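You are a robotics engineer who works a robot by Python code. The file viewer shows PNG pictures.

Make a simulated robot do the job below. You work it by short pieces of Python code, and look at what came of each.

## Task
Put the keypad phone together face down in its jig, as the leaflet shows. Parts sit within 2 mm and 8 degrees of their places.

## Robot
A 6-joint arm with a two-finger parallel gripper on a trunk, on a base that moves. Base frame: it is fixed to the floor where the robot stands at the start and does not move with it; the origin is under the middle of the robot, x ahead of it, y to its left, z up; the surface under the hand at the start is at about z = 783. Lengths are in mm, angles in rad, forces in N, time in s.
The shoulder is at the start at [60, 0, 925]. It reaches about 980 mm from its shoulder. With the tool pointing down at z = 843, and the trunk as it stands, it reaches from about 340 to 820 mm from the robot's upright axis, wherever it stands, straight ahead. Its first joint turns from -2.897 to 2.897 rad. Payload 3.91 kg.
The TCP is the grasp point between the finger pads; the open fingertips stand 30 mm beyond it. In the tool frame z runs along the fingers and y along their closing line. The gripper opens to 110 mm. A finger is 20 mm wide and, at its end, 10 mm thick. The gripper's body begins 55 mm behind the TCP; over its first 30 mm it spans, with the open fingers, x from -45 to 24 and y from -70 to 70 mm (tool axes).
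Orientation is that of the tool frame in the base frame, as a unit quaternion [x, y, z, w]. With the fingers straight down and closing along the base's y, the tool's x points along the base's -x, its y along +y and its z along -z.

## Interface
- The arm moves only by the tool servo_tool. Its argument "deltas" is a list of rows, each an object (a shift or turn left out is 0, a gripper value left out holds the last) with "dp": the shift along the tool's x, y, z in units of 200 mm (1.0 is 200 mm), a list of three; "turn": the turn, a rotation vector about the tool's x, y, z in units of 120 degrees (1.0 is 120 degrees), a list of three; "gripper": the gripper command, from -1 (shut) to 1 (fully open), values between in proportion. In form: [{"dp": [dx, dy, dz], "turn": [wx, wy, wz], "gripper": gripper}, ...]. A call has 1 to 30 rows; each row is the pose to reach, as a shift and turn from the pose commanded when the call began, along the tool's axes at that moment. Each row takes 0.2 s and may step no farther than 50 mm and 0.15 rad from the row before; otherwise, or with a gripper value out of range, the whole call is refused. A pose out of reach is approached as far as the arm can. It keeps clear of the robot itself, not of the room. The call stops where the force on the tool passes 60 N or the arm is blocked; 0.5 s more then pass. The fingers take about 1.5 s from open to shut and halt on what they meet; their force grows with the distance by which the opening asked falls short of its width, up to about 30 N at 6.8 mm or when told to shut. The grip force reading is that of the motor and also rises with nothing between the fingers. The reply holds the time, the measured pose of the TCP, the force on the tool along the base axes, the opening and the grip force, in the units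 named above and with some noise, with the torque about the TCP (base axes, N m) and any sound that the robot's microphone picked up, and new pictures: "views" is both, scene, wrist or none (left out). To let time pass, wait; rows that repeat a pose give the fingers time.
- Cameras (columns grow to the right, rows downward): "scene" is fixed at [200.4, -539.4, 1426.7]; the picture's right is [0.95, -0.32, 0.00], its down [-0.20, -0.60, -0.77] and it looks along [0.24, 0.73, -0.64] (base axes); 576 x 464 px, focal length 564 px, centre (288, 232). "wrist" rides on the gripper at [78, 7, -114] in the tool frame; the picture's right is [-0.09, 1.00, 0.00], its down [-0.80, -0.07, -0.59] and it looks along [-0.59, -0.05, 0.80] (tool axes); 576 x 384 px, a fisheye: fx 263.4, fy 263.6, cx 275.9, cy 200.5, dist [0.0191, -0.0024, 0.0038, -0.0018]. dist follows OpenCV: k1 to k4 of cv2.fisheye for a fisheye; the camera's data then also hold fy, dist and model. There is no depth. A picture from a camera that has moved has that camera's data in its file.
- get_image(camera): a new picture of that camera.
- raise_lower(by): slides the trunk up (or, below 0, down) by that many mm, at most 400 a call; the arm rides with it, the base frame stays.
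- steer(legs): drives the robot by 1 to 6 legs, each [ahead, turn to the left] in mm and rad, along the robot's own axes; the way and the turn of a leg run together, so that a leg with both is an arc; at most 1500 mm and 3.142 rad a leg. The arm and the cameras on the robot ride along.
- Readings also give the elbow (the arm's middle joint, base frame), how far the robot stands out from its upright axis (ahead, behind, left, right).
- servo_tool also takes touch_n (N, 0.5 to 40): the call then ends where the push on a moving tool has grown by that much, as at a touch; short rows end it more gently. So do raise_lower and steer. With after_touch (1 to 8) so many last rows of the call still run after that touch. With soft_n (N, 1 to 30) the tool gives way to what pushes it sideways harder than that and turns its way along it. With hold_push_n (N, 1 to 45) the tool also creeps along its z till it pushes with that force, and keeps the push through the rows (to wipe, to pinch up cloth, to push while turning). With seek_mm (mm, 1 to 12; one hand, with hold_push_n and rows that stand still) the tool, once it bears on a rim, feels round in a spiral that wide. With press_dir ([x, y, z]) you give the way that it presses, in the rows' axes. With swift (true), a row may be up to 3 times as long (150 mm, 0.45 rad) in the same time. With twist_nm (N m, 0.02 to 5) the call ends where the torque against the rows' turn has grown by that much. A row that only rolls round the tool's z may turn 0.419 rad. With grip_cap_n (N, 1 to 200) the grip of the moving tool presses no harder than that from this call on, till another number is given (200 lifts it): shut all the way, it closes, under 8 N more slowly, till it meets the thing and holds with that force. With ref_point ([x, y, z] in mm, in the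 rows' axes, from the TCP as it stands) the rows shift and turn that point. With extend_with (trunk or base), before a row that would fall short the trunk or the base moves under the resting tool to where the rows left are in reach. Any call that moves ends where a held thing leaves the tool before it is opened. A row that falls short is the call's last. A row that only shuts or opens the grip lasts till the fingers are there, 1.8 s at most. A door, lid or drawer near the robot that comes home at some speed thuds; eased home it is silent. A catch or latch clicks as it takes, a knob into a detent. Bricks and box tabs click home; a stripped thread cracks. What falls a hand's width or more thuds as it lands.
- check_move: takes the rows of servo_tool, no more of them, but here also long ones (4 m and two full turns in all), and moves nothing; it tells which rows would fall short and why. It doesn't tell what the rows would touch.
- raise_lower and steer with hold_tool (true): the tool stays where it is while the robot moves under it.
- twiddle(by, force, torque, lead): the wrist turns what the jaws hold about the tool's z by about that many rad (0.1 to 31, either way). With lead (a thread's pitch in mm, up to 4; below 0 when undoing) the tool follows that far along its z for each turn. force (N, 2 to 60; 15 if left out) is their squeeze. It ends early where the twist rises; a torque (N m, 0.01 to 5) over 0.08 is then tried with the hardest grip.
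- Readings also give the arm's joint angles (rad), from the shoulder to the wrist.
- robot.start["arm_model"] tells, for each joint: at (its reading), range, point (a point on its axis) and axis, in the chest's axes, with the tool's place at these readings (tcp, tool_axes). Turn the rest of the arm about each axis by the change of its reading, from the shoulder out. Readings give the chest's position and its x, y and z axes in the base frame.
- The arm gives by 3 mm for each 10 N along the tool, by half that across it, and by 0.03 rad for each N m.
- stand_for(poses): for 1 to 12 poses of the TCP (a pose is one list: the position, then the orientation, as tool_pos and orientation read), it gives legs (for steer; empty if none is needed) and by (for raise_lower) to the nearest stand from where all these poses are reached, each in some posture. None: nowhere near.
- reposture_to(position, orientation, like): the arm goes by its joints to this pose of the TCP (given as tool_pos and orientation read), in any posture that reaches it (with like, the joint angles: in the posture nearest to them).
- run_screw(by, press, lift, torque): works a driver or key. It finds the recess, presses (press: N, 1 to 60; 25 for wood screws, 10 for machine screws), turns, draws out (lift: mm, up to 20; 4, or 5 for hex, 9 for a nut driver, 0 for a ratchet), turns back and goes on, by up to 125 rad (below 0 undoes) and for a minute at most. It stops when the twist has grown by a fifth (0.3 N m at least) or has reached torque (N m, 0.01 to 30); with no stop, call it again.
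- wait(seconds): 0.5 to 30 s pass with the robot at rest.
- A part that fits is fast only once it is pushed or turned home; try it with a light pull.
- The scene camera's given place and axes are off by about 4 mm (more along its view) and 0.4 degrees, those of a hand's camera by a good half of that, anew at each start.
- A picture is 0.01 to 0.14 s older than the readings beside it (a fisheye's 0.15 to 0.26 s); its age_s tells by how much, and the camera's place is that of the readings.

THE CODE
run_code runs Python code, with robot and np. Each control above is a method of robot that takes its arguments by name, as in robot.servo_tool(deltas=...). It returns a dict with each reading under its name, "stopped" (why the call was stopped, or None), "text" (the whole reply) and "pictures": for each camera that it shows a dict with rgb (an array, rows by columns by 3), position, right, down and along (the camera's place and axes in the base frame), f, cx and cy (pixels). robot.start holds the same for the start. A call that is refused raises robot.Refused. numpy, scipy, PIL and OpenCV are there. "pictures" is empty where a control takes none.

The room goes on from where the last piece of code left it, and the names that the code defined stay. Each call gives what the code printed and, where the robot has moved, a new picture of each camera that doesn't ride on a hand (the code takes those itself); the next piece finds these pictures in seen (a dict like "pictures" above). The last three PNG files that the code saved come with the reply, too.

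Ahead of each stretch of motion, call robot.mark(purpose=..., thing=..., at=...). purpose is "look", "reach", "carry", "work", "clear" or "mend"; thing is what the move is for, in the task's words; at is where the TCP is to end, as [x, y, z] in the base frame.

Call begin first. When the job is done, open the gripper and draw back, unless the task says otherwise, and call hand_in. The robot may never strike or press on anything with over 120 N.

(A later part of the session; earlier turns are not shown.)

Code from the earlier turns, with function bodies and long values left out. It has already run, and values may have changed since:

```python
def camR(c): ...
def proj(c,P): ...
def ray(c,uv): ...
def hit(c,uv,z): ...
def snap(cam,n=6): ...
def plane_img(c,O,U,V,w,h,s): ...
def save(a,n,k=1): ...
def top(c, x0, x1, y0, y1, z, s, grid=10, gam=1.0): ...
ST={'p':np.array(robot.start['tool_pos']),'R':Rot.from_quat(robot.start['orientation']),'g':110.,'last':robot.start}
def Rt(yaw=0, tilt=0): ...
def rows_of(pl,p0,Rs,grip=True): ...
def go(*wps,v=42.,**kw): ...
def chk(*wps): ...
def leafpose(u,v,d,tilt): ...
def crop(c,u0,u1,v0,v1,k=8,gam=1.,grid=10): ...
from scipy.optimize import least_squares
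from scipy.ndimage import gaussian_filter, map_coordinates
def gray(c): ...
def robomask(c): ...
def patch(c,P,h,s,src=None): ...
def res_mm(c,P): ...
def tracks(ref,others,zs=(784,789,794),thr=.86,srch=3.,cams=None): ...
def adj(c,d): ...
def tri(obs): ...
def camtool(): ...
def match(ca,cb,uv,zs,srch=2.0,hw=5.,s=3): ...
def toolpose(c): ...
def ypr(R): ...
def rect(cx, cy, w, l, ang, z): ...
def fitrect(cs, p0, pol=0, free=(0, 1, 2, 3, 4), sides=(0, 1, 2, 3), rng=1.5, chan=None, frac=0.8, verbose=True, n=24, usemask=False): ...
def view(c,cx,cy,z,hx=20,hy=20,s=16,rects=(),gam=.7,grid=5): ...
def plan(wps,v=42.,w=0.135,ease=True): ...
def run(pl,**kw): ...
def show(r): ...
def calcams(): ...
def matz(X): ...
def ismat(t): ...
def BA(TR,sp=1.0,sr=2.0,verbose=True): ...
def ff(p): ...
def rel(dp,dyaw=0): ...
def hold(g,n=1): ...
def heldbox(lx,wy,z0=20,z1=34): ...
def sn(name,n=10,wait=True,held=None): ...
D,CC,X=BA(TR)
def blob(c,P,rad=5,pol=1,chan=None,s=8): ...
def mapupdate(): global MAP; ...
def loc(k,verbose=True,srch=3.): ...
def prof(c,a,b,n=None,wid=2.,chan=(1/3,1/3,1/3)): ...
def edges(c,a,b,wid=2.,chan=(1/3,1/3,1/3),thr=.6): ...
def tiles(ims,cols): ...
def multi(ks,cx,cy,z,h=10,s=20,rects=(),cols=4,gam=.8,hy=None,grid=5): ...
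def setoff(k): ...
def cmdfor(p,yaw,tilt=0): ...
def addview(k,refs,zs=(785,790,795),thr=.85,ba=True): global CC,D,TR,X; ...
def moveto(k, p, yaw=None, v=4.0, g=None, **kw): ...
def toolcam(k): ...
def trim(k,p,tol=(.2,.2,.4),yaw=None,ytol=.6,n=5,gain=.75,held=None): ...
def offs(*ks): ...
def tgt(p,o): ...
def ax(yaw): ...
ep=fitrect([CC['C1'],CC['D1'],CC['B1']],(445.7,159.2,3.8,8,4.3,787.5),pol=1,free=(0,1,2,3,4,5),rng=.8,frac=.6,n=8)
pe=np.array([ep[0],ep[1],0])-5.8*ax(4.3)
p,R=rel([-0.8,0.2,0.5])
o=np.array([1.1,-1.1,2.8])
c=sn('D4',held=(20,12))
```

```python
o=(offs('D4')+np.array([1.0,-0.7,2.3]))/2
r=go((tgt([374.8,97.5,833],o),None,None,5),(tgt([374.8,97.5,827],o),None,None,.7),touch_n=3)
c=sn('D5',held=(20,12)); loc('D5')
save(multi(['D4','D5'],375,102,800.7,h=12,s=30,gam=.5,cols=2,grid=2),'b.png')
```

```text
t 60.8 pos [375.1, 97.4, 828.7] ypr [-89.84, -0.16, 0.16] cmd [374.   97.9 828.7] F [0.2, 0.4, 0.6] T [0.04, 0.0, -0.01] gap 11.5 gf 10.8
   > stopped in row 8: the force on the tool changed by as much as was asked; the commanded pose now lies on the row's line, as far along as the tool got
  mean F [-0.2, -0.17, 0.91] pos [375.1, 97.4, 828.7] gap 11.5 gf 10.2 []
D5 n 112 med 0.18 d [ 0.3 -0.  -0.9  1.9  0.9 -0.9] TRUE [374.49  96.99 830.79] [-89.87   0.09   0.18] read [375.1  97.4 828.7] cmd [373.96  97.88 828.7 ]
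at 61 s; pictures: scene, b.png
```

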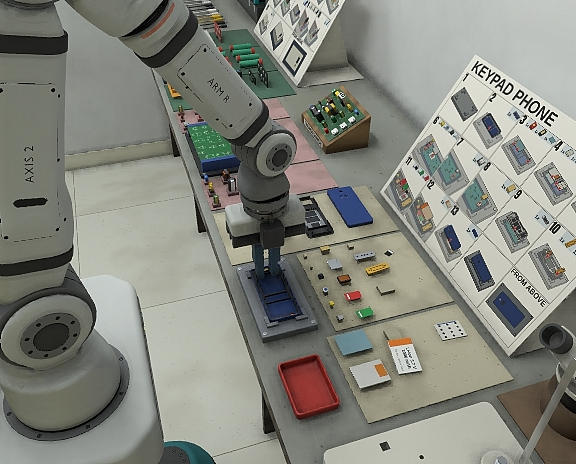

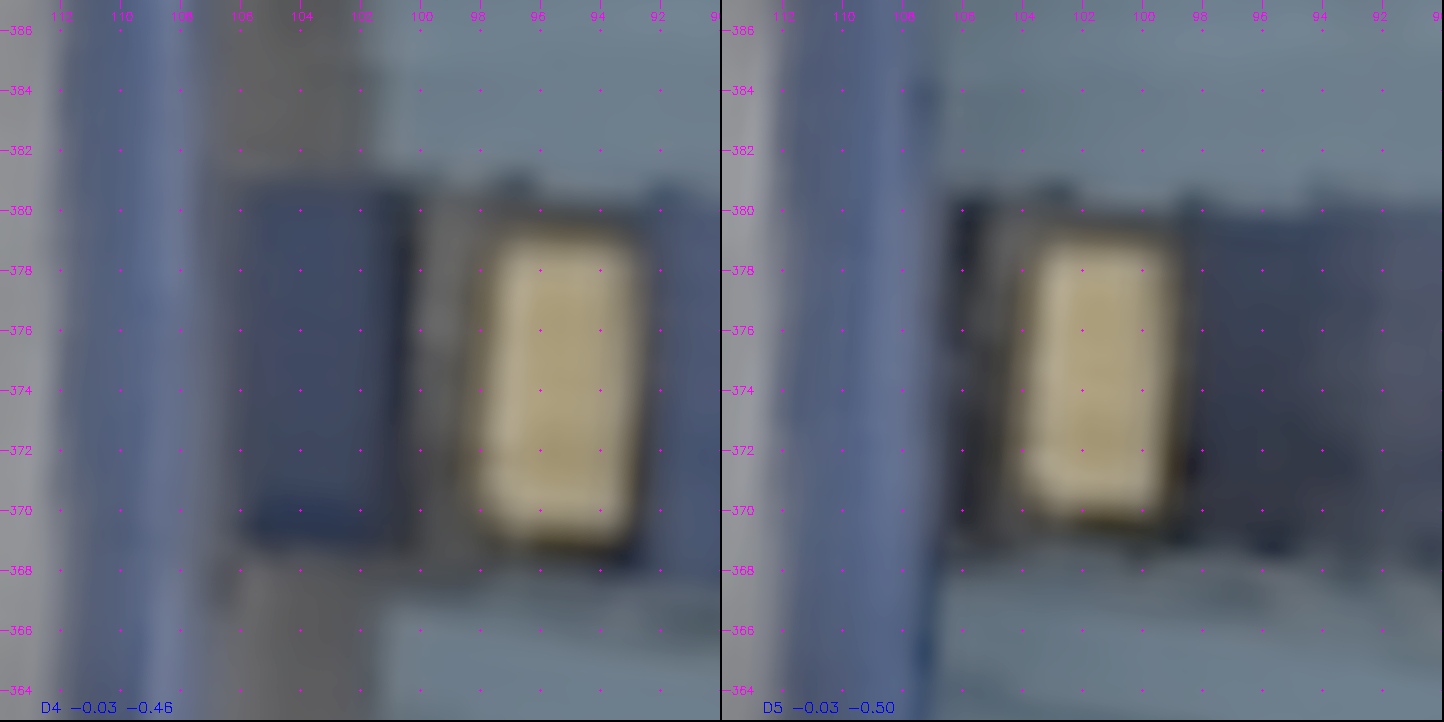

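```python
k=trim('D5',[374.8,97.5,830.8],tol=(.25,.25,.5),n=2,gain=1,held=(20,12))
```

```text
mean F [-0.15, -0.33, 0.7] pos [375.7, 99.7, 829.5] gap 11.5 gf 10.5 []
T5 n 113 med 0.17 d [-0.2  0.6  0.7  0.4  0.8  0.6] TRUE [374.79  97.86 830.82] [-89.87   0.03   0.16] read [375.7  99.7 829.5] cmd [374.28  98.39 828.7 ]
   moved [0.31 0.51 0.  ] got [0.3  0.86 0.03]
  mean F [0.19, -0.58, 0.55] pos [375.7, 99.7, 829.5] gap 11.5 gf 11.2 []
T6 n 112 med 0.17 d [-0.2  0.7  0.7  0.5  0.7  0.5] TRUE [374.81  97.85 830.85] [-89.87   0.04   0.16] read [375.7  99.7 829.5] cmd [374.28  98.03 828.7 ]
   moved [ 0.   -0.36 -0.  ] got [ 0.03 -0.01  0.02]
err [-0.01 -0.35 -0.05] T6
at 63 s; pictures: scene
```

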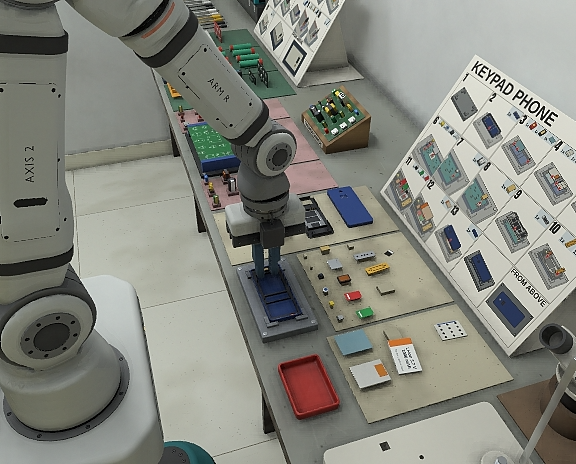

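```python
robot.mark(purpose='clear',thing='earpiece',at=[375,97.5,829])
run(hold(17))
c=sn('D6'); loc('D6')
save(multi(['D4','D6'],375,102,800.7,h=12,s=30,gam=.5,cols=2,grid=2),'b.png')
```

```text
t 63.8 pos [375.9, 99.8, 829.5] ypr [-89.84, -0.16, 0.16] cmd [374.3  98.  828.7] F [1.0, 0.1, 1.1] T [0.01, 0.02, 0.02] gap 17.4 gf 0.0
   > mean force: [0.18, -0.17, 0.71]
  mean F [0.35, 0.16, 0.41] pos [375.8, 99.8, 829.5] gap 17.4 gf 0.1 []
D6 n 111 med 0.17 d [-0.2  0.7  0.8  0.4  0.8  0.4] TRUE [374.93  97.85 830.83] [-89.87   0.04   0.16] read [375.8  99.8 829.5] cmd [374.28  98.03 828.7 ]
at 64 s; pictures: scene, b.png
```

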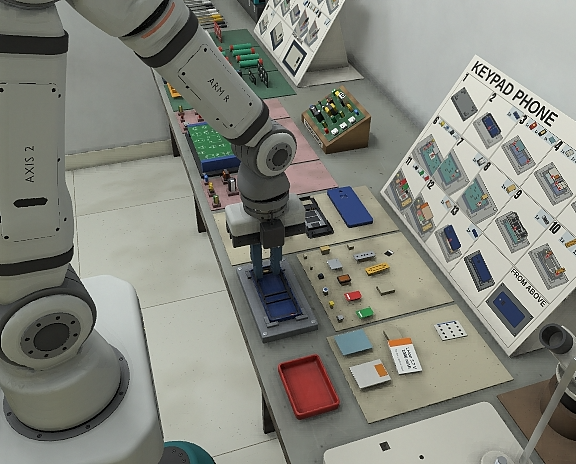

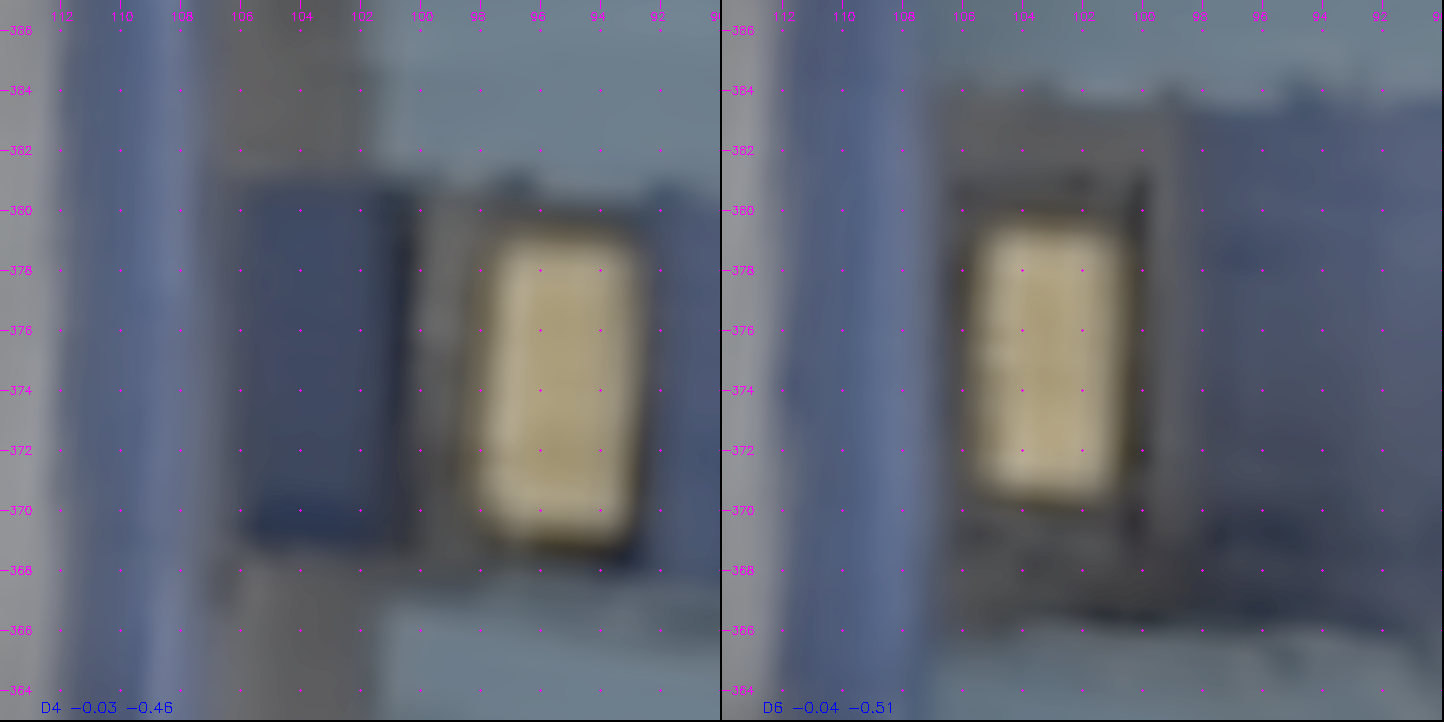

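```python
robot.mark(purpose='reach',thing='window',at=[455,-70,820])
go((ST['p']+[0,-1,14],None,17,14),([420,10,852],Rt(-90),57),([454,-68,836],Rt(-90),57,25),grip_cap_n=200)
c=sn('E1'); addview('E1',['C6','B6','W0','S1','D1'])
save(c['rgb'][::-1,::-1],'a.png',2)
save(multi(['E1','C6','W0','S1'],455,-70,792,h=32,s=11,cols=2,hy=32,grid=5),'b.png')
```

```text
t 66.9 pos [456.1, -69.0, 837.0] ypr [-89.84, -0.0, 0.16] cmd [454. -68. 836.] F [-0.2, -0.2, -0.2] T [0.02, -0.01, -0.01] gap 57.7 gf 0.1
  mean F [-0.19, 0.58, -0.36] pos [456.0, -68.8, 836.9] gap 57.7 gf 0.0 []
mount [-1.23  1.31  0.85  0.77  3.99 -1.97] median px 0.067 mat pts 61 tracks 580
  E1 49 [-0.22  0.28 -0.75 -1.18 -0.31  0.1 ]
map 390
E1 TRUE [455.57 -68.08 839.19] [-89.93  -0.07   0.26] read [456.  -68.8 836.9] cmd [454. -68. 836.] [-90.   0.   0.]
at 67 s; pictures: scene, a.png, b.png
```

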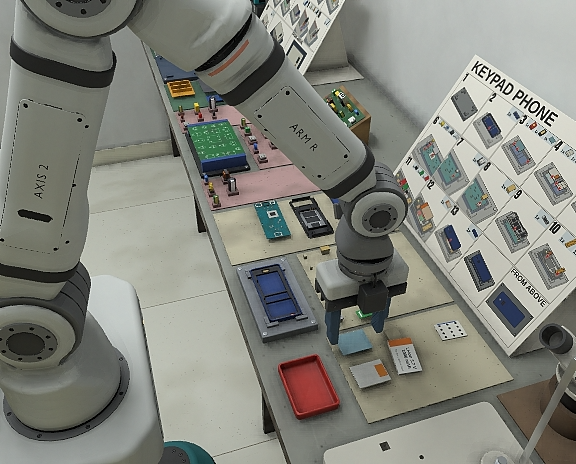

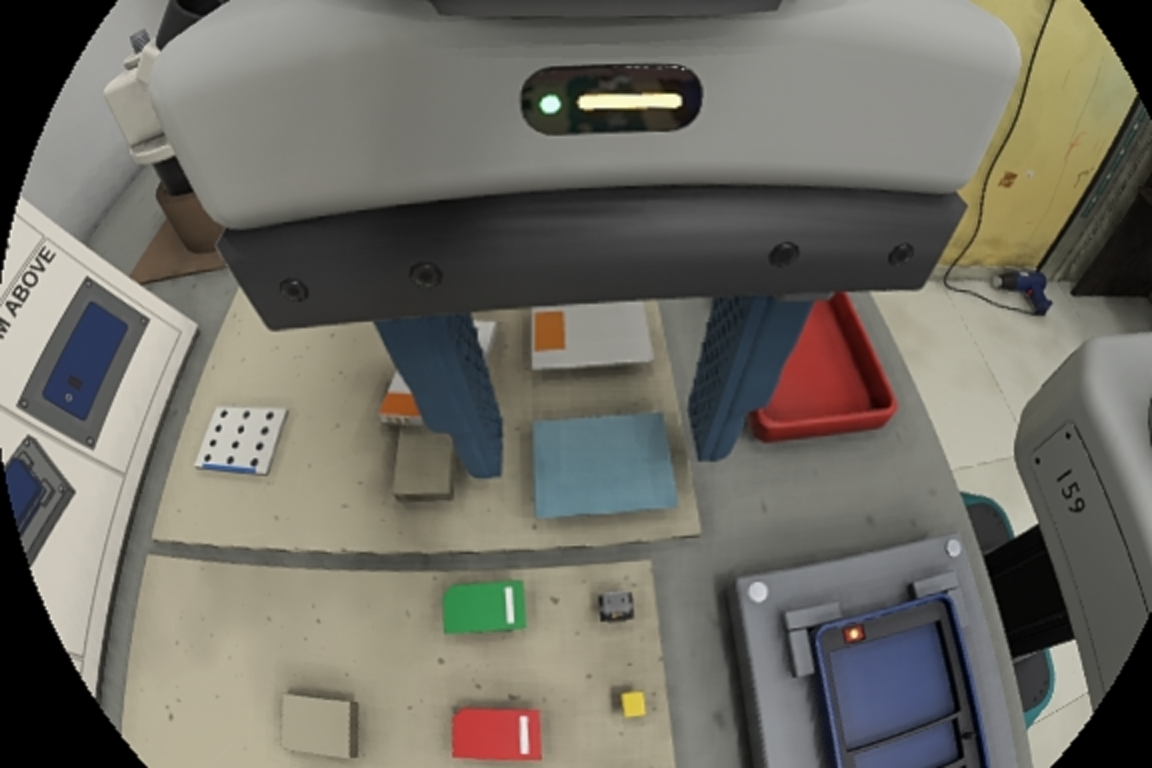

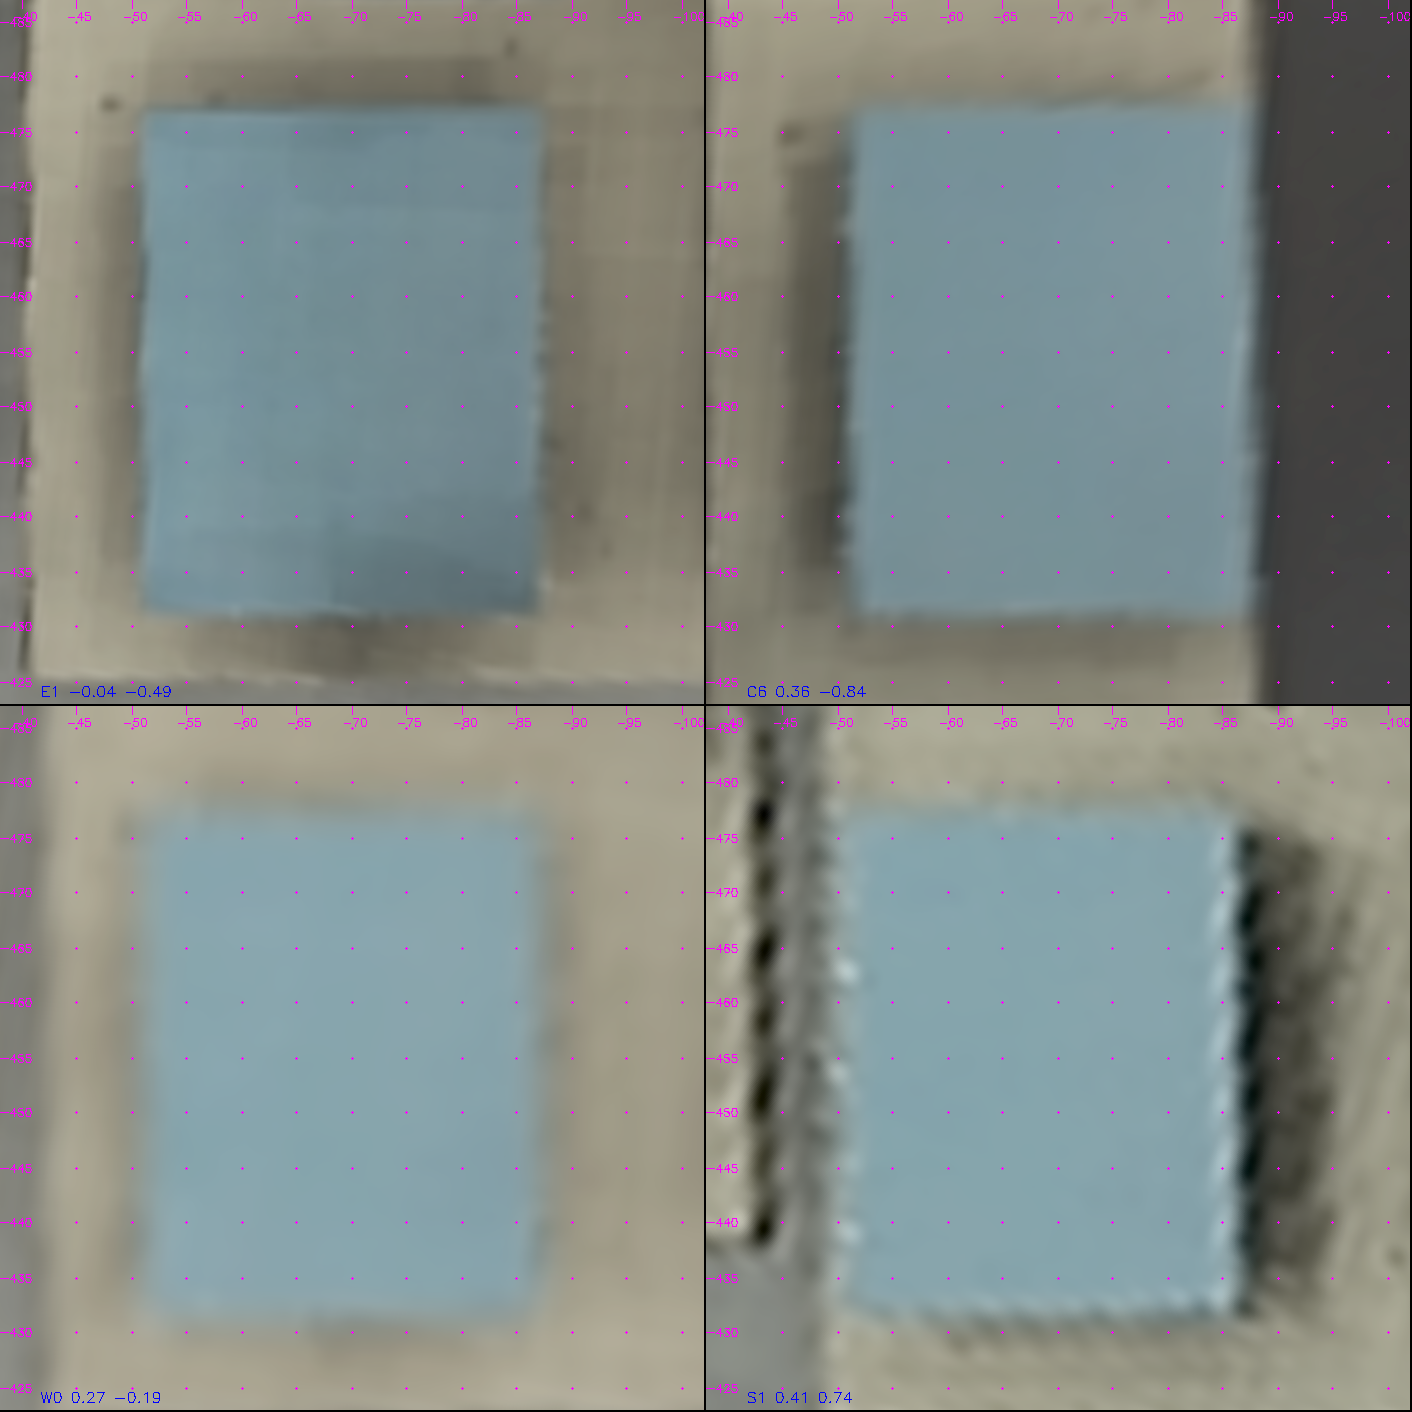

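```python
def fitbox(cs,p0,pol=0,free=(0,1,2,3,4,5,6),sides=(0,1,2,3),rng=1.2,chan=None,frac=.8,n=20,usemask=True,prior=None,verbose=True,thr=.25):
    # silhouette fit, p=(cx,cy,w,l,ang,ztop,h)
    p=np.array(p0,float); free=list(free); prior=np.array(prior if prior is not None else [9,9,9,9,9,9,1.]); p00=p.copy()
    def side(p,c,s):
        Q=rect(*p[:6]); a,b=Q[s].copy(),Q[(s+1)%4].copy(); e=(b-a)/np.linalg.norm(b-a); nrm=np.array([e[1],-e[0],0])
        if (c['position']-a)@nrm>0: a[2]-=p[6];b[2]-=p[6]
        return a,b,nrm
    for it in range(3):
        obs=[]
        for ci,c in enumerate(cs):
            img=c['rgb'] if chan is None else (c['rgb']@np.array(chan,float))[...,None]
            for s in sides:
                a,b,nrm=side(p,c,s); rm=res_mm(c,a)
                for t in np.linspace(.5-frac/2,.5+frac/2,n):
                    rr=rng if it==0 else min(rng,.9); ds=np.arange(-rr-.5,rr+.51,.1); P=a+(b-a)*t+ds[:,None]*nrm; uv=proj(c,P)
                    if uv.min()<1 or uv[:,0].max()>img.shape[1]-2 or uv[:,1].max()>img.shape[0]-2: continue
                    if usemask and c['mask'][int(uv[len(uv)//2,1]),int(uv[len(uv)//2,0])]==0: continue
                    v=np.stack([map_coordinates(img[...,k],[uv[:,1],uv[:,0]],order=1) for k in range(img.shape[2])],-1)
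                    g=gaussian_filter(v,(3,0),order=(1,0),mode='nearest'); g=np.linalg.norm(g,axis=1) if pol==0 else -pol*g.mean(1)
                    i=4+g[4:-4].argmax()
                    if g[i]<thr or i in(4,len(g)-5): continue
                    obs.append((ci,s,uv[i],rm))
        groups={}
        for ci,s,uv,rm in obs: groups.setdefault((ci,s),[[],rm])[0].append(uv)
        def res(pp): 
            out={}
            for (ci,s),(uv,rm) in groups.items():
                a,b,nrm=side(pp,cs[ci],s); out[ci,s]=(hit(cs[ci],np.array(uv),a[2])-a)@nrm
            return out
        def f(q):
            pp=p.copy();pp[free]=q
            return np.r_[np.concatenate([r*.7/groups[k][1] for k,r in res(pp).items()]),(q-p00[free])/prior[free]*.5]
        so=least_squares(f,p[free],loss='soft_l1',f_scale=.15); p[free]=so.x
    if verbose: print('box',p.round(2).tolist(),{k:(len(r),round(float(np.median(r)),2)) for k,r in res(p).items()})
    return p
def C(*ks): return [CC[k] for k in ks]
wn=fitbox(C('E1','C6','W0','S1','D1'),(454.2,-69.2,46,36,0,792.2,1),pol=1,chan=(-1,0,1))
wn=fitbox(C('E1','C6','W0','D1'),(454.2,-69.2,46,36,0,792.2,1),pol=1,chan=(-1,0,1))
dp=fitbox(C('E1','W0','S1'),(454.7,-128,46,36,0,793.2,2),pol=1,chan=(-1,0,1),rng=2)
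save(multi(['E1','W0','S1','D1'],455,-128,793,h=32,s=11,cols=2,hy=32,grid=5,rects=[dp[:6]]),'b.png')
```

```text
box [454.19, -68.85, 45.99, 35.89, 0.1, 792.59, 0.45] {(0, 0): (20, -0.0), (0, 1): (20, 0.01), (0, 2): (20, -0.0), (0, 3): (20, -0.04), (1, 0): (20, 0.0), (1, 3): (19, -0.09), (2, 0): (20, -0.01), (2, 1): (20, -0.04), (2, 2): (20, 0.25), (2, 3): (20, 0.11), (3, 0): (20, -0.12), (3, 1): (20, -0.29), (3, 2): (20, -0.08), (3, 3): (20, 0.16), (4, 0): (20, 0.12), (4, 1): (14, -0.04), (4, 2): (16, -0.02), (4, 3): (20, 0.01)}
box [454.18, -68.88, 46.03, 35.9, 0.09, 792.54, 0.48] {(0, 0): (20, -0.01), (0, 1): (20, 0.0), (0, 2): (20, -0.05), (0, 3): (20, -0.0), (1, 0): (20, -0.01), (1, 3): (19, -0.1), (2, 0): (20, -0.01), (2, 1): (20, -0.05), (2, 2): (20, 0.25), (2, 3): (20, 0.1), (3, 0): (20, 0.05), (3, 1): (14, -0.1), (3, 2): (16, -0.03), (3, 3): (20, 0.1)}
box [454.34, -126.91, 46.05, 36.23, -0.1, 794.03, 1.76] {(0, 0): (2, -0.06), (0, 1): (15, 0.02), (0, 3): (2, -0.32), (1, 0): (20, 0.11), (1, 1): (20, 0.02), (1, 2): (20, -0.03), (1, 3): (3, 0.23), (2, 0): (20, -0.05), (2, 1): (20, -0.09), (2, 3): (4, 0.05)}
at 67 s; pictures: b.png
```

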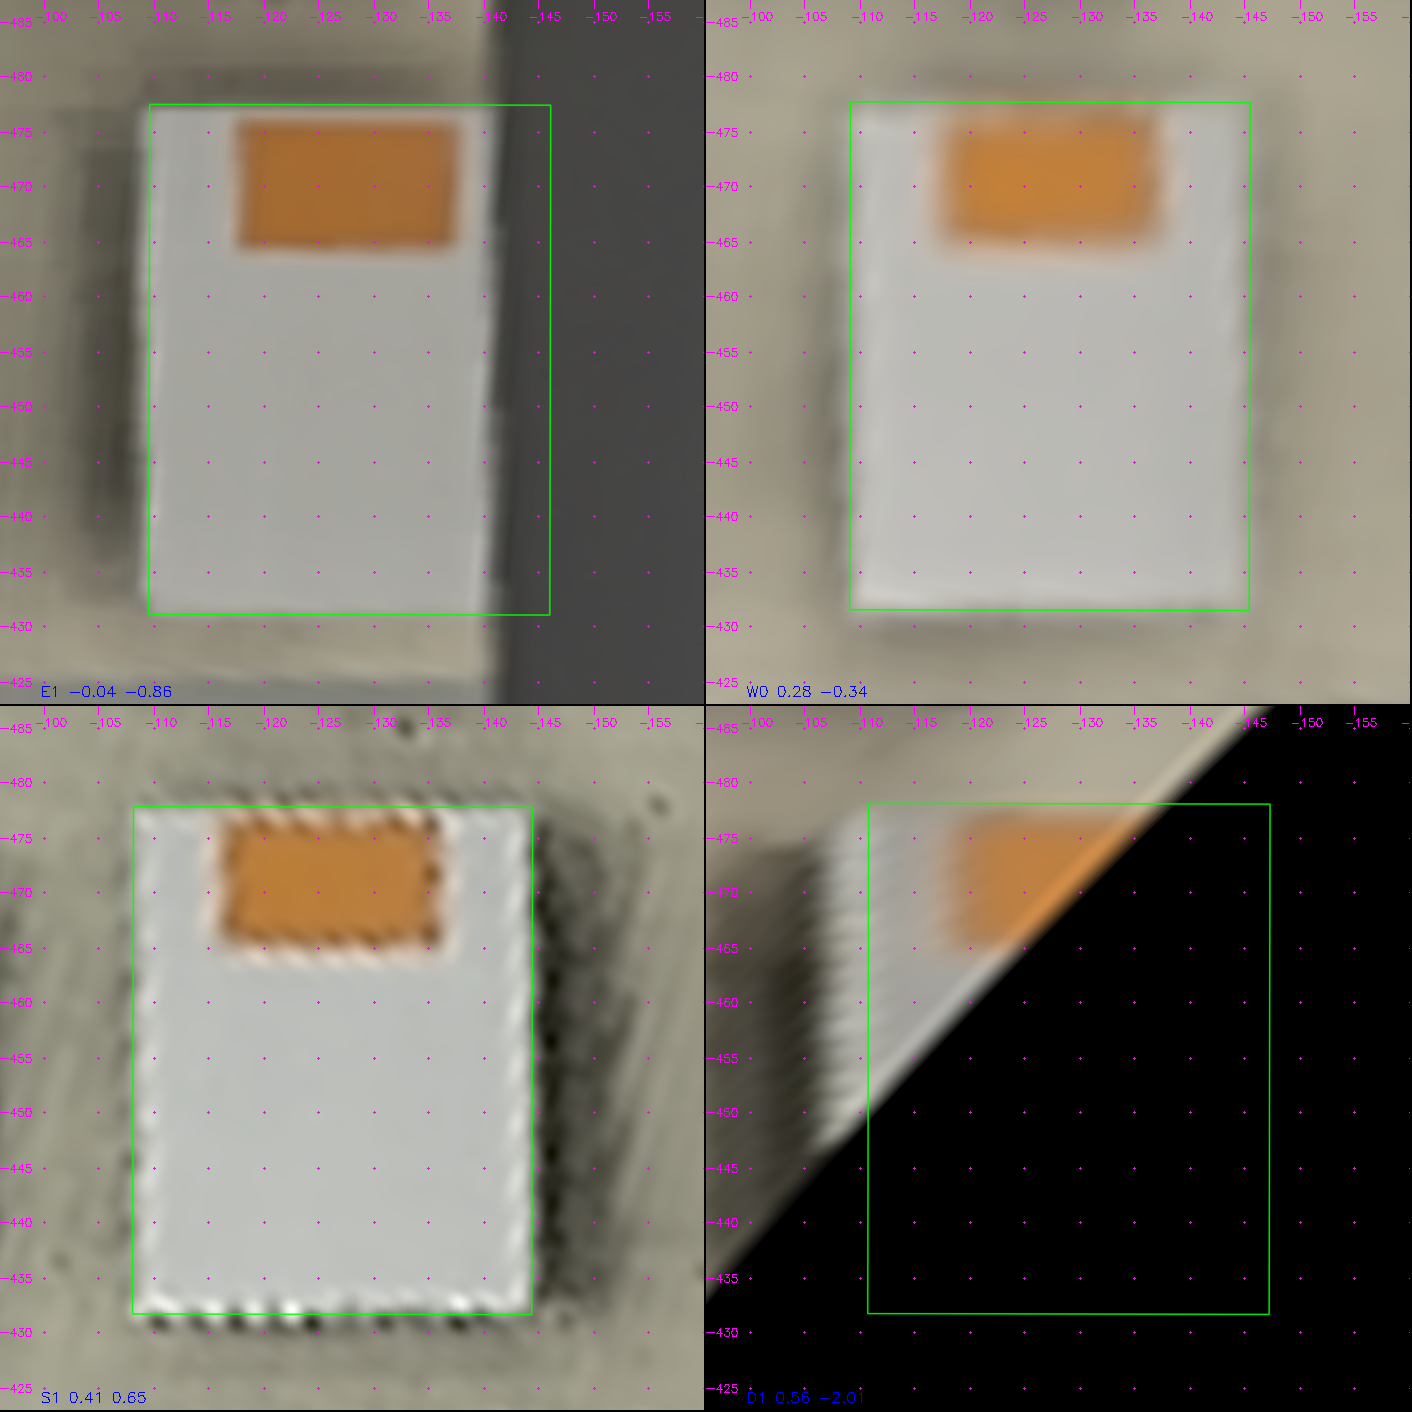

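```python
o=(offs('E1')*2+np.array([1.4,-1.0,2.6]))/3
go((tgt([454.19,-68.87,821.4],o),Rt(-89.95),None,8))
c=sn('E2'); loc('E2')
k=trim('E2',[454.19,-68.87,821.4],tol=(.8,1.0,.4),n=2,gain=1)
```

```text
t 68.3 pos [453.6, -67.4, 817.6] ypr [-89.84, -0.16, 0.16] cmd [452.7 -68.5 818.4] F [0.2, 0.2, 0.3] T [0.04, -0.02, 0.0] gap 57.7 gf 0.1
  mean F [-0.06, -0.04, 0.08] pos [453.7, -67.5, 817.9] gap 57.7 gf 0.2 []
E2 n 50 med 0.14 d [-0.2 -0.3  0.5 -0.8 -0.  -0.8] TRUE [454.36 -67.58 820.48] [-89.92  -0.08   0.25] read [453.7 -67.5 817.9] cmd [452.68 -68.48 818.4 ]
  mean F [-0.32, 0.01, -0.12] pos [454.8, -69.2, 818.8] gap 57.7 gf 0.1 []
T7 n 50 med 0.12 d [ 0.6 -1.2  0.4 -0.   0.2  0.8] TRUE [453.88 -69.49 821.42] [-89.91  -0.08   0.25] read [454.8 -69.2 818.8] cmd [452.68 -69.77 819.33]
   moved [-0.   -1.29  0.92] got [-0.48 -1.92  0.94]
err [ 0.31  0.62 -0.02] T7
at 70 s; pictures: scene
```

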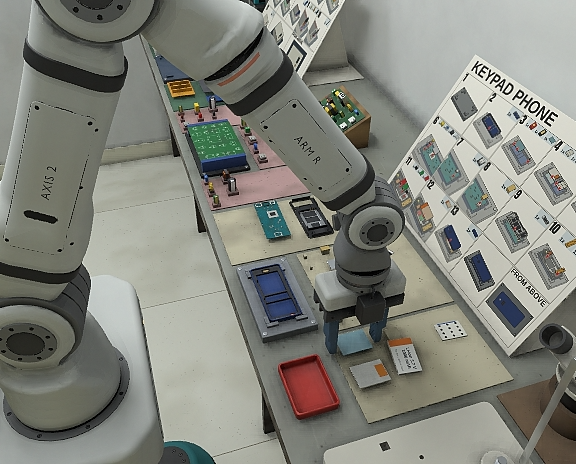

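```python
r=run(hold(0),grip_cap_n=5)
c=sn('E3'); pE,RE=loc('E3')
wn2=fitrect([CC['E3']],(454,-68.9,46,36,0,792.5),pol=1,chan=(-1,0,1),sides=(1,3),free=(1,3,4))
if 44<ST['last']['finger_gap']<47:
    robot.mark(purpose='carry',thing='window',at=[374.9,75,828])
    o=np.array([0.5,-0.5,2.5])
    go((ST['p']+[0,0,14],None,None,14),([385,55,850],Rt(-12)),(tgt([374.9,75,843],o),Rt(0.15),None,14))
    c=sn('E4',held=(36,46)); addview('E4',['D1','D4','C6','E1'],zs=(785,790,795,800))
save(c['rgb'][::-1,::-1],'a.png',2)
```

```text
t 71.6 pos [454.3, -68.9, 818.5] ypr [-89.84, -0.16, 0.16] cmd [452.7 -69.8 819.3] F [-0.6, 0.0, -0.3] T [0.0, -0.04, 0.02] gap 45.4 gf 5.9
   > mean force: [-0.05, 0.06, 0.16]
  mean F [-0.2, -0.26, -0.07] pos [454.2, -68.9, 818.5] gap 45.2 gf 5.7 []
E3 n 49 med 0.13 d [ 0.7 -1.2  0.4 -0.3  0.   0.8] TRUE [453.35 -69.13 821.14] [-89.9  -0.1   0.2] read [454.2 -68.9 818.5] cmd [452.68 -69.77 819.33]
rect [ 454.   -118.4    46.     36.     -2.06  792.5 ] n [15, 7] res [0.04, 0.18] mad 0.16
t 75.4 pos [376.8, 74.6, 841.0] ypr [0.23, 0.23, -0.23] cmd [374.4  75.5 840.5] F [-0.5, 0.2, -0.4] T [0.01, 0.01, -0.03] gap 45.2 gf 6.1
  mean F [-0.12, -0.24, -0.31] pos [376.8, 74.2, 841.2] gap 45.2 gf 5.6 []
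mount [-1.2   1.24  0.9   1.04  4.06 -2.04] median px 0.067 mat pts 66 tracks 608
  E4 28 [-0.01 -0.57  0.2   0.15  0.17 -1.34]
map 415
E4 TRUE [374.99  74.25 843.24] [ 0.14  0.12 -0.03] read [376.8  74.2 841.2] cmd [374.4  75.5 840.5] [0.15 0.   0.  ]
at 76 s; pictures: scene, a.png
```

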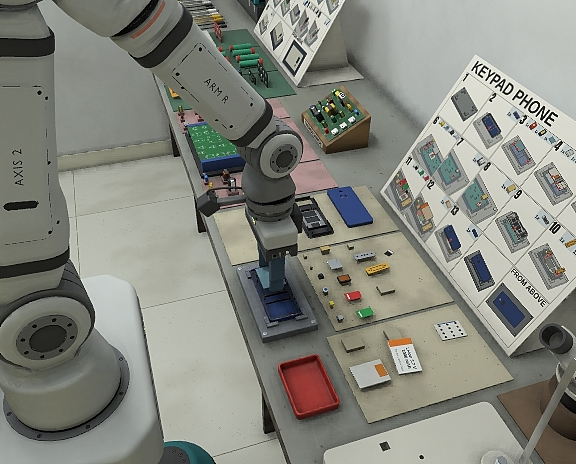

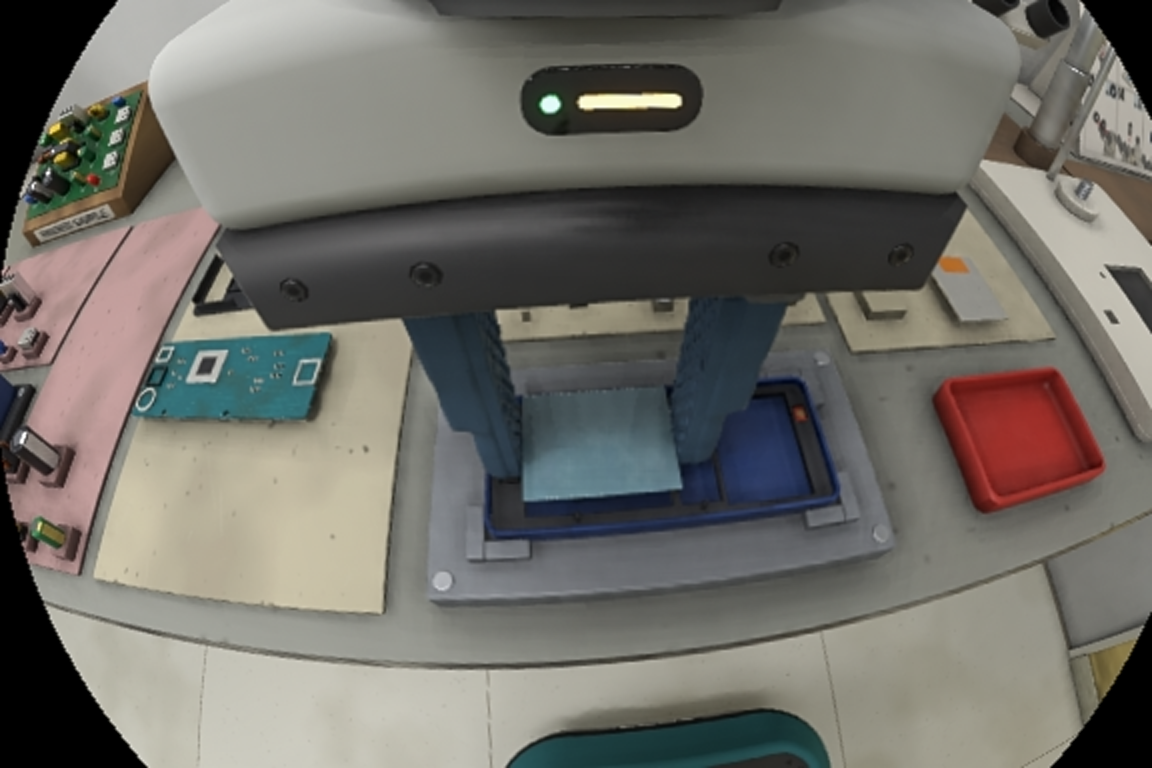

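```python
ih=fitrect([toolcam('E4')],(0,0.3,46,36,0,-28.7),sides=(0,2),free=(1,3,4))
ih=fitrect([toolcam('E3')],(0,0.3,46,36,0,-28.7),sides=(0,2),free=(1,3,4))
bl=(-1,0,1)
for k in('B6','C1','C6','D1','E1','E4'):
    c=CC[k]; print(k,c['position'].round(0))
    for y in(62,90): print('   y',y,'-x',edges(c,[352,y,800.6],[361,y,800.6],4,thr=.8),'+x',edges(c,[390,y,800.6],[397,y,800.6],4,thr=.8),edges(c,[390,y,800.6],[397,y,800.6],4,bl,.8))
    print('   -y',edges(c,[375,47,800.6],[375,56,800.6],10,thr=.8),'+y',edges(c,[387,95,800.6],[387,112,800.6],3,thr=.8),edges(c,[387,95,800.6],[387,112,800.6],3,bl,.8))
save(view(CC['E4'],375,70,800.6,34,48,15),'a.png')
```

```text
rect [  0.     0.47  46.    36.46   0.   -28.7 ] n [24, 23] res [-0.01, -0.02] mad 0.18
rect [  0.     0.42  46.    36.03   0.4  -28.7 ] n [24, 24] res [0.01, -0.0] mad 0.15
B6 [392. 125. 963.]
   y 62 -x [(356.3, -2.6), (357.6, 1.9)] +x [] [(393.2, -2.0)]
   y 90 -x [(356.2, -2.8), (357.5, 4.0)] +x [] [(393.2, -2.1)]
   -y [(51.6, -2.5), (53.2, 2.9)] +y [(98.0, -0.9), (98.9, 1.3), (108.9, 2.7), (109.9, -3.0), (111.0, 4.1)] [(98.3, -1.6), (108.5, 2.8), (110.5, -2.7)]
C1 [458. 176. 945.]
   y 62 -x [(356.6, -3.3), (358.7, 3.4)] +x [(396.6, 1.4)] [(393.2, -2.1), (396.4, 1.9)]
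   y 90 -x [(356.6, -3.5), (358.8, 3.4)] +x [(396.5, 0.9)] [(393.1, -2.1), (396.4, 1.9)]
   -y [(51.8, -3.1), (54.3, 2.4)] +y [(107.4, 1.9), (109.0, -3.7), (111.4, 2.6)] [(98.3, -1.9), (107.3, 2.5), (109.5, -1.2), (111.5, -0.9)]
C6 [392.  76. 966.]
   y 62 -x [(352.2, 0.9), (356.4, -4.6), (357.5, 5.3)] +x [(393.0, -1.6)] [(393.4, -2.1)]
   y 90 -x [(356.4, -5.5), (357.5, 7.0), (360.4, 0.9)] +x [(393.1, -1.8)] [(393.3, -1.8)]
   -y [(49.0, -1.4), (50.1, 1.1), (51.3, -2.5), (52.4, 3.8)] +y [(96.3, -11.5)] [(96.2, -3.9)]
D1 [374. 161. 937.]
   y 62 -x [(352.2, 0.8), (353.2, 1.2), (356.7, -3.9), (357.6, 1.7), (358.7, 1.2)] +x [(393.6, 1.1)] [(392.9, -2.3)]
   y 90 -x [(353.2, 1.1), (356.6, -4.2), (357.5, 2.3), (358.4, 1.2)] +x [(392.6, -1.7), (393.5, 2.7)] [(392.9, -2.1)]
   -y [(51.8, -3.7), (54.3, 2.8)] +y [(98.7, 0.8), (107.9, 2.1), (109.1, -3.2), (111.6, 3.2)] [(98.3, -2.1), (107.6, 3.2), (109.6, -1.8), (111.5, -1.0)]
E1 [461.   8. 951.]
   y 62 -x [] +x [] []
   y 90 -x [] +x [] []
   -y [(47.4, -1.8), (48.2, -1.2), (49.3, -1.0)] +y [] []
E4 [299.  80. 956.]
   y 62 -x [(352.3, -0.9), (356.4, -1.1)] +x [] []
   y 90 -x [(352.2, -1.3), (360.5, -0.9)] +x [] []
   -y [(48.2, 4.5)] +y [(95.5, -1.1), (98.8, -2.3), (99.8, 1.1), (103.8, 0.8)] []
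at 76 s; pictures: a.png
```

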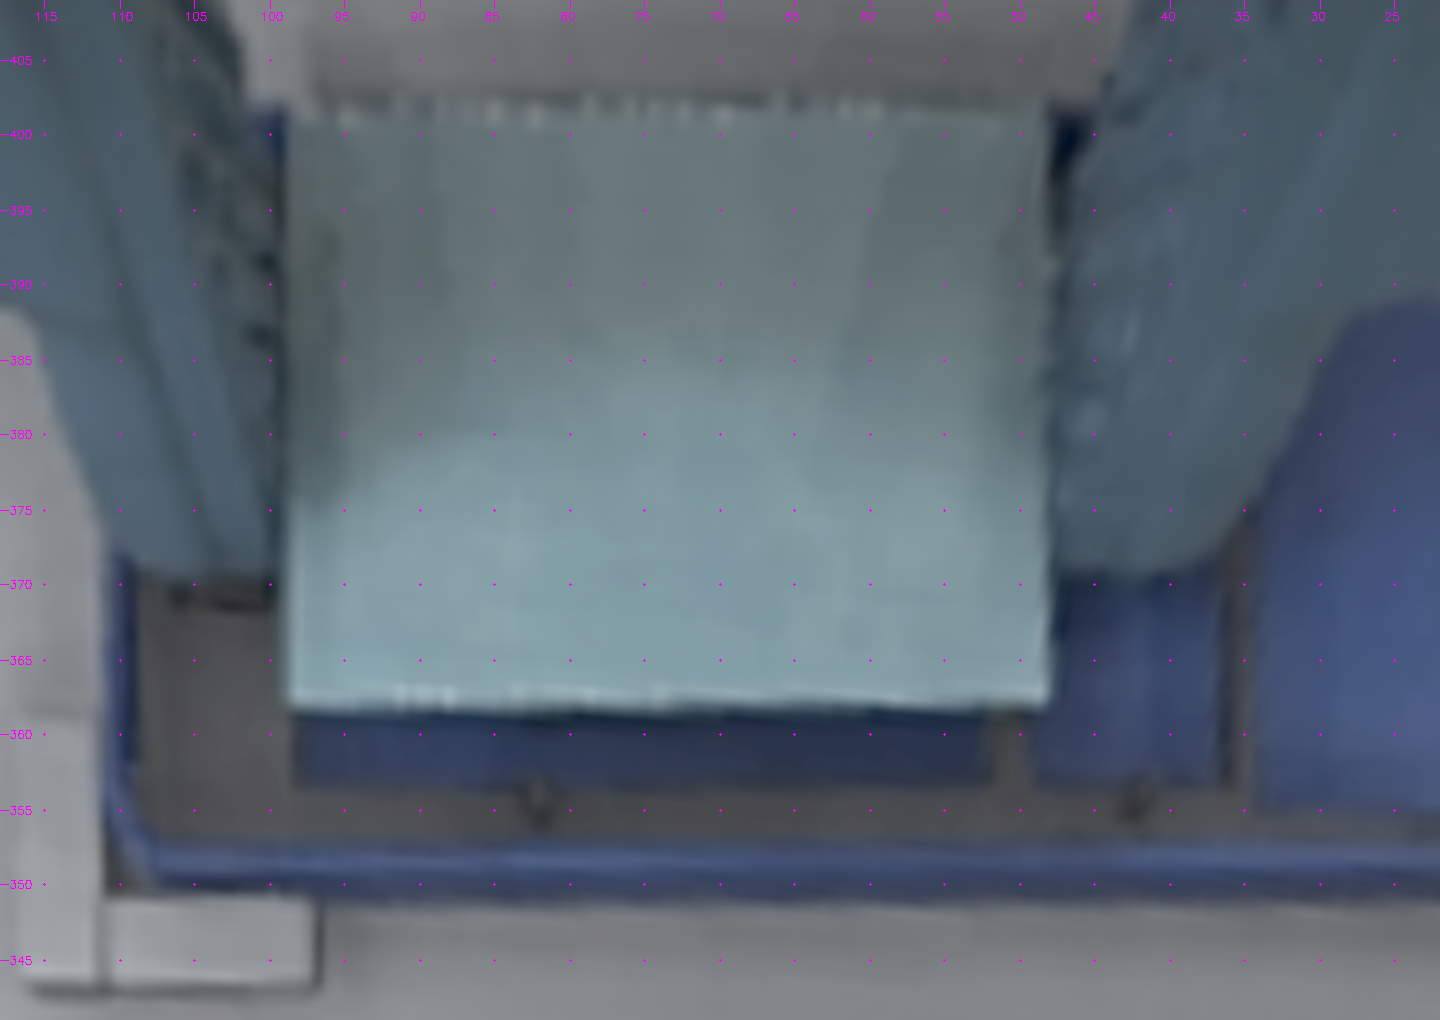

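```python
o=(offs('E4')*2+np.array([0.5,-0.6,2.4]))/3
r=go((tgt([375.25,74.8,836],o),Rt(0.0),None,5),(tgt([375.25,74.8,827],o),None,None,.9),touch_n=3)
c=sn('E5',held=(36,46)); loc('E5')
save(view(CC['E5'],375,70,801,34,48,15),'a.png')
```

```text
t 77.8 pos [375.1, 77.1, 831.3] ypr [0.11, 0.11, -0.23] cmd [374.7  75.8 831.3] F [0.5, -0.5, -0.3] T [-0.03, -0.01, -0.01] gap 45.2 gf 6.1
   > stopped in row 7: the force on the tool changed by as much as was asked; the commanded pose now lies on the row's line, as far along as the tool got
  mean F [0.09, -0.48, -0.28] pos [375.1, 77.1, 831.3] gap 45.2 gf 6.5 []
E5 n 93 med 0.14 d [-0.5 -0.5  0.1  1.1  0.6 -0.4] TRUE [375.64  75.97 833.62] [ 0.11  0.11 -0.04] read [375.1  77.1 831.3] cmd [374.69  75.83 831.3 ]
at 78 s; pictures: scene, a.png
```

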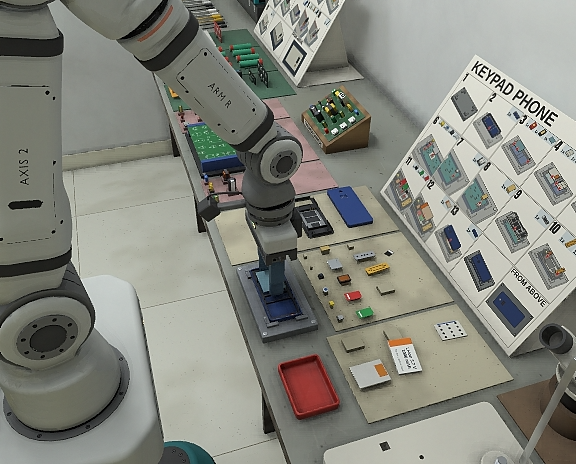

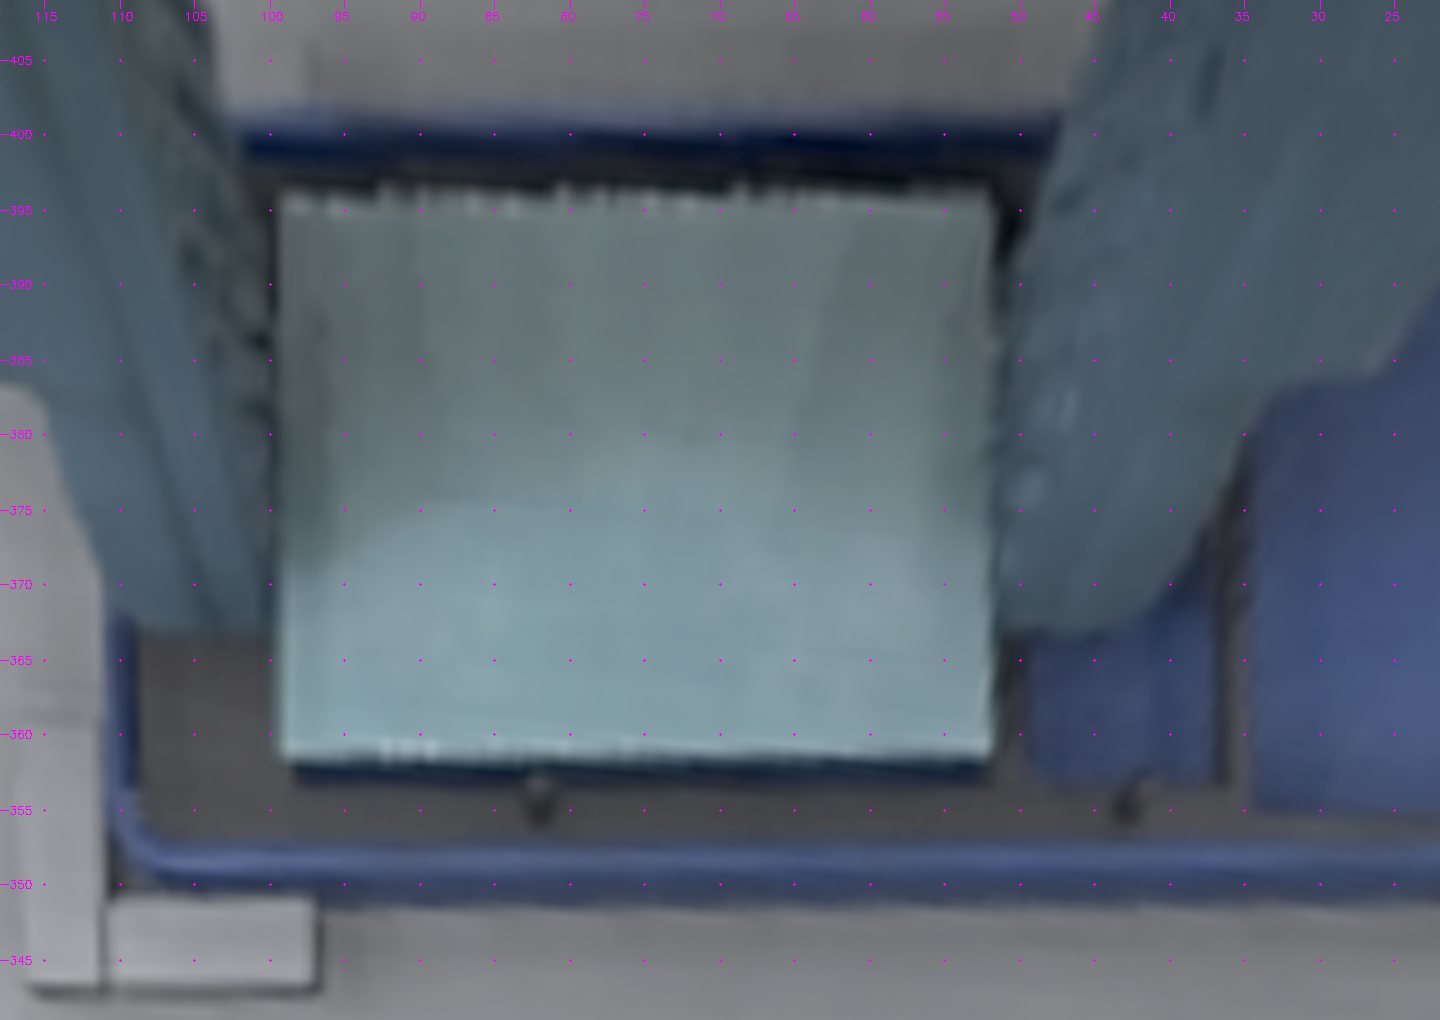

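```python
p,R=rel([-0.3,-0.9,0],-0.15)
r=go((p,R),(p+[0,0,-5],None,None,.8),touch_n=3)
c=sn('E6',held=(36,46)); loc('E6')
save(view(CC['E6'],375,70,801,34,48,15),'a.png')
```

```text
t 80.5 pos [375.0, 74.7, 827.9] ypr [0.11, 0.11, -0.11] cmd [374.4  74.9 827.9] F [-0.7, -0.5, 1.6] T [0.04, -0.01, -0.01] gap 45.2 gf 5.7
   > stopped in row 8: the force on the tool changed by as much as was asked; the commanded pose now lies on the row's line, as far along as the tool got
  mean F [-0.01, -0.18, 0.78] pos [374.9, 74.7, 827.9] gap 45.2 gf 6.3 []
E6 n 85 med 0.13 d [ 0.   0.5  0.7  0.7  1.  -0.1] TRUE [375.22  74.26 830.95] [ 0.12  0.18 -0.02] read [374.9  74.7 827.9] cmd [374.39  74.93 827.9 ]
at 81 s; pictures: scene, a.png
```

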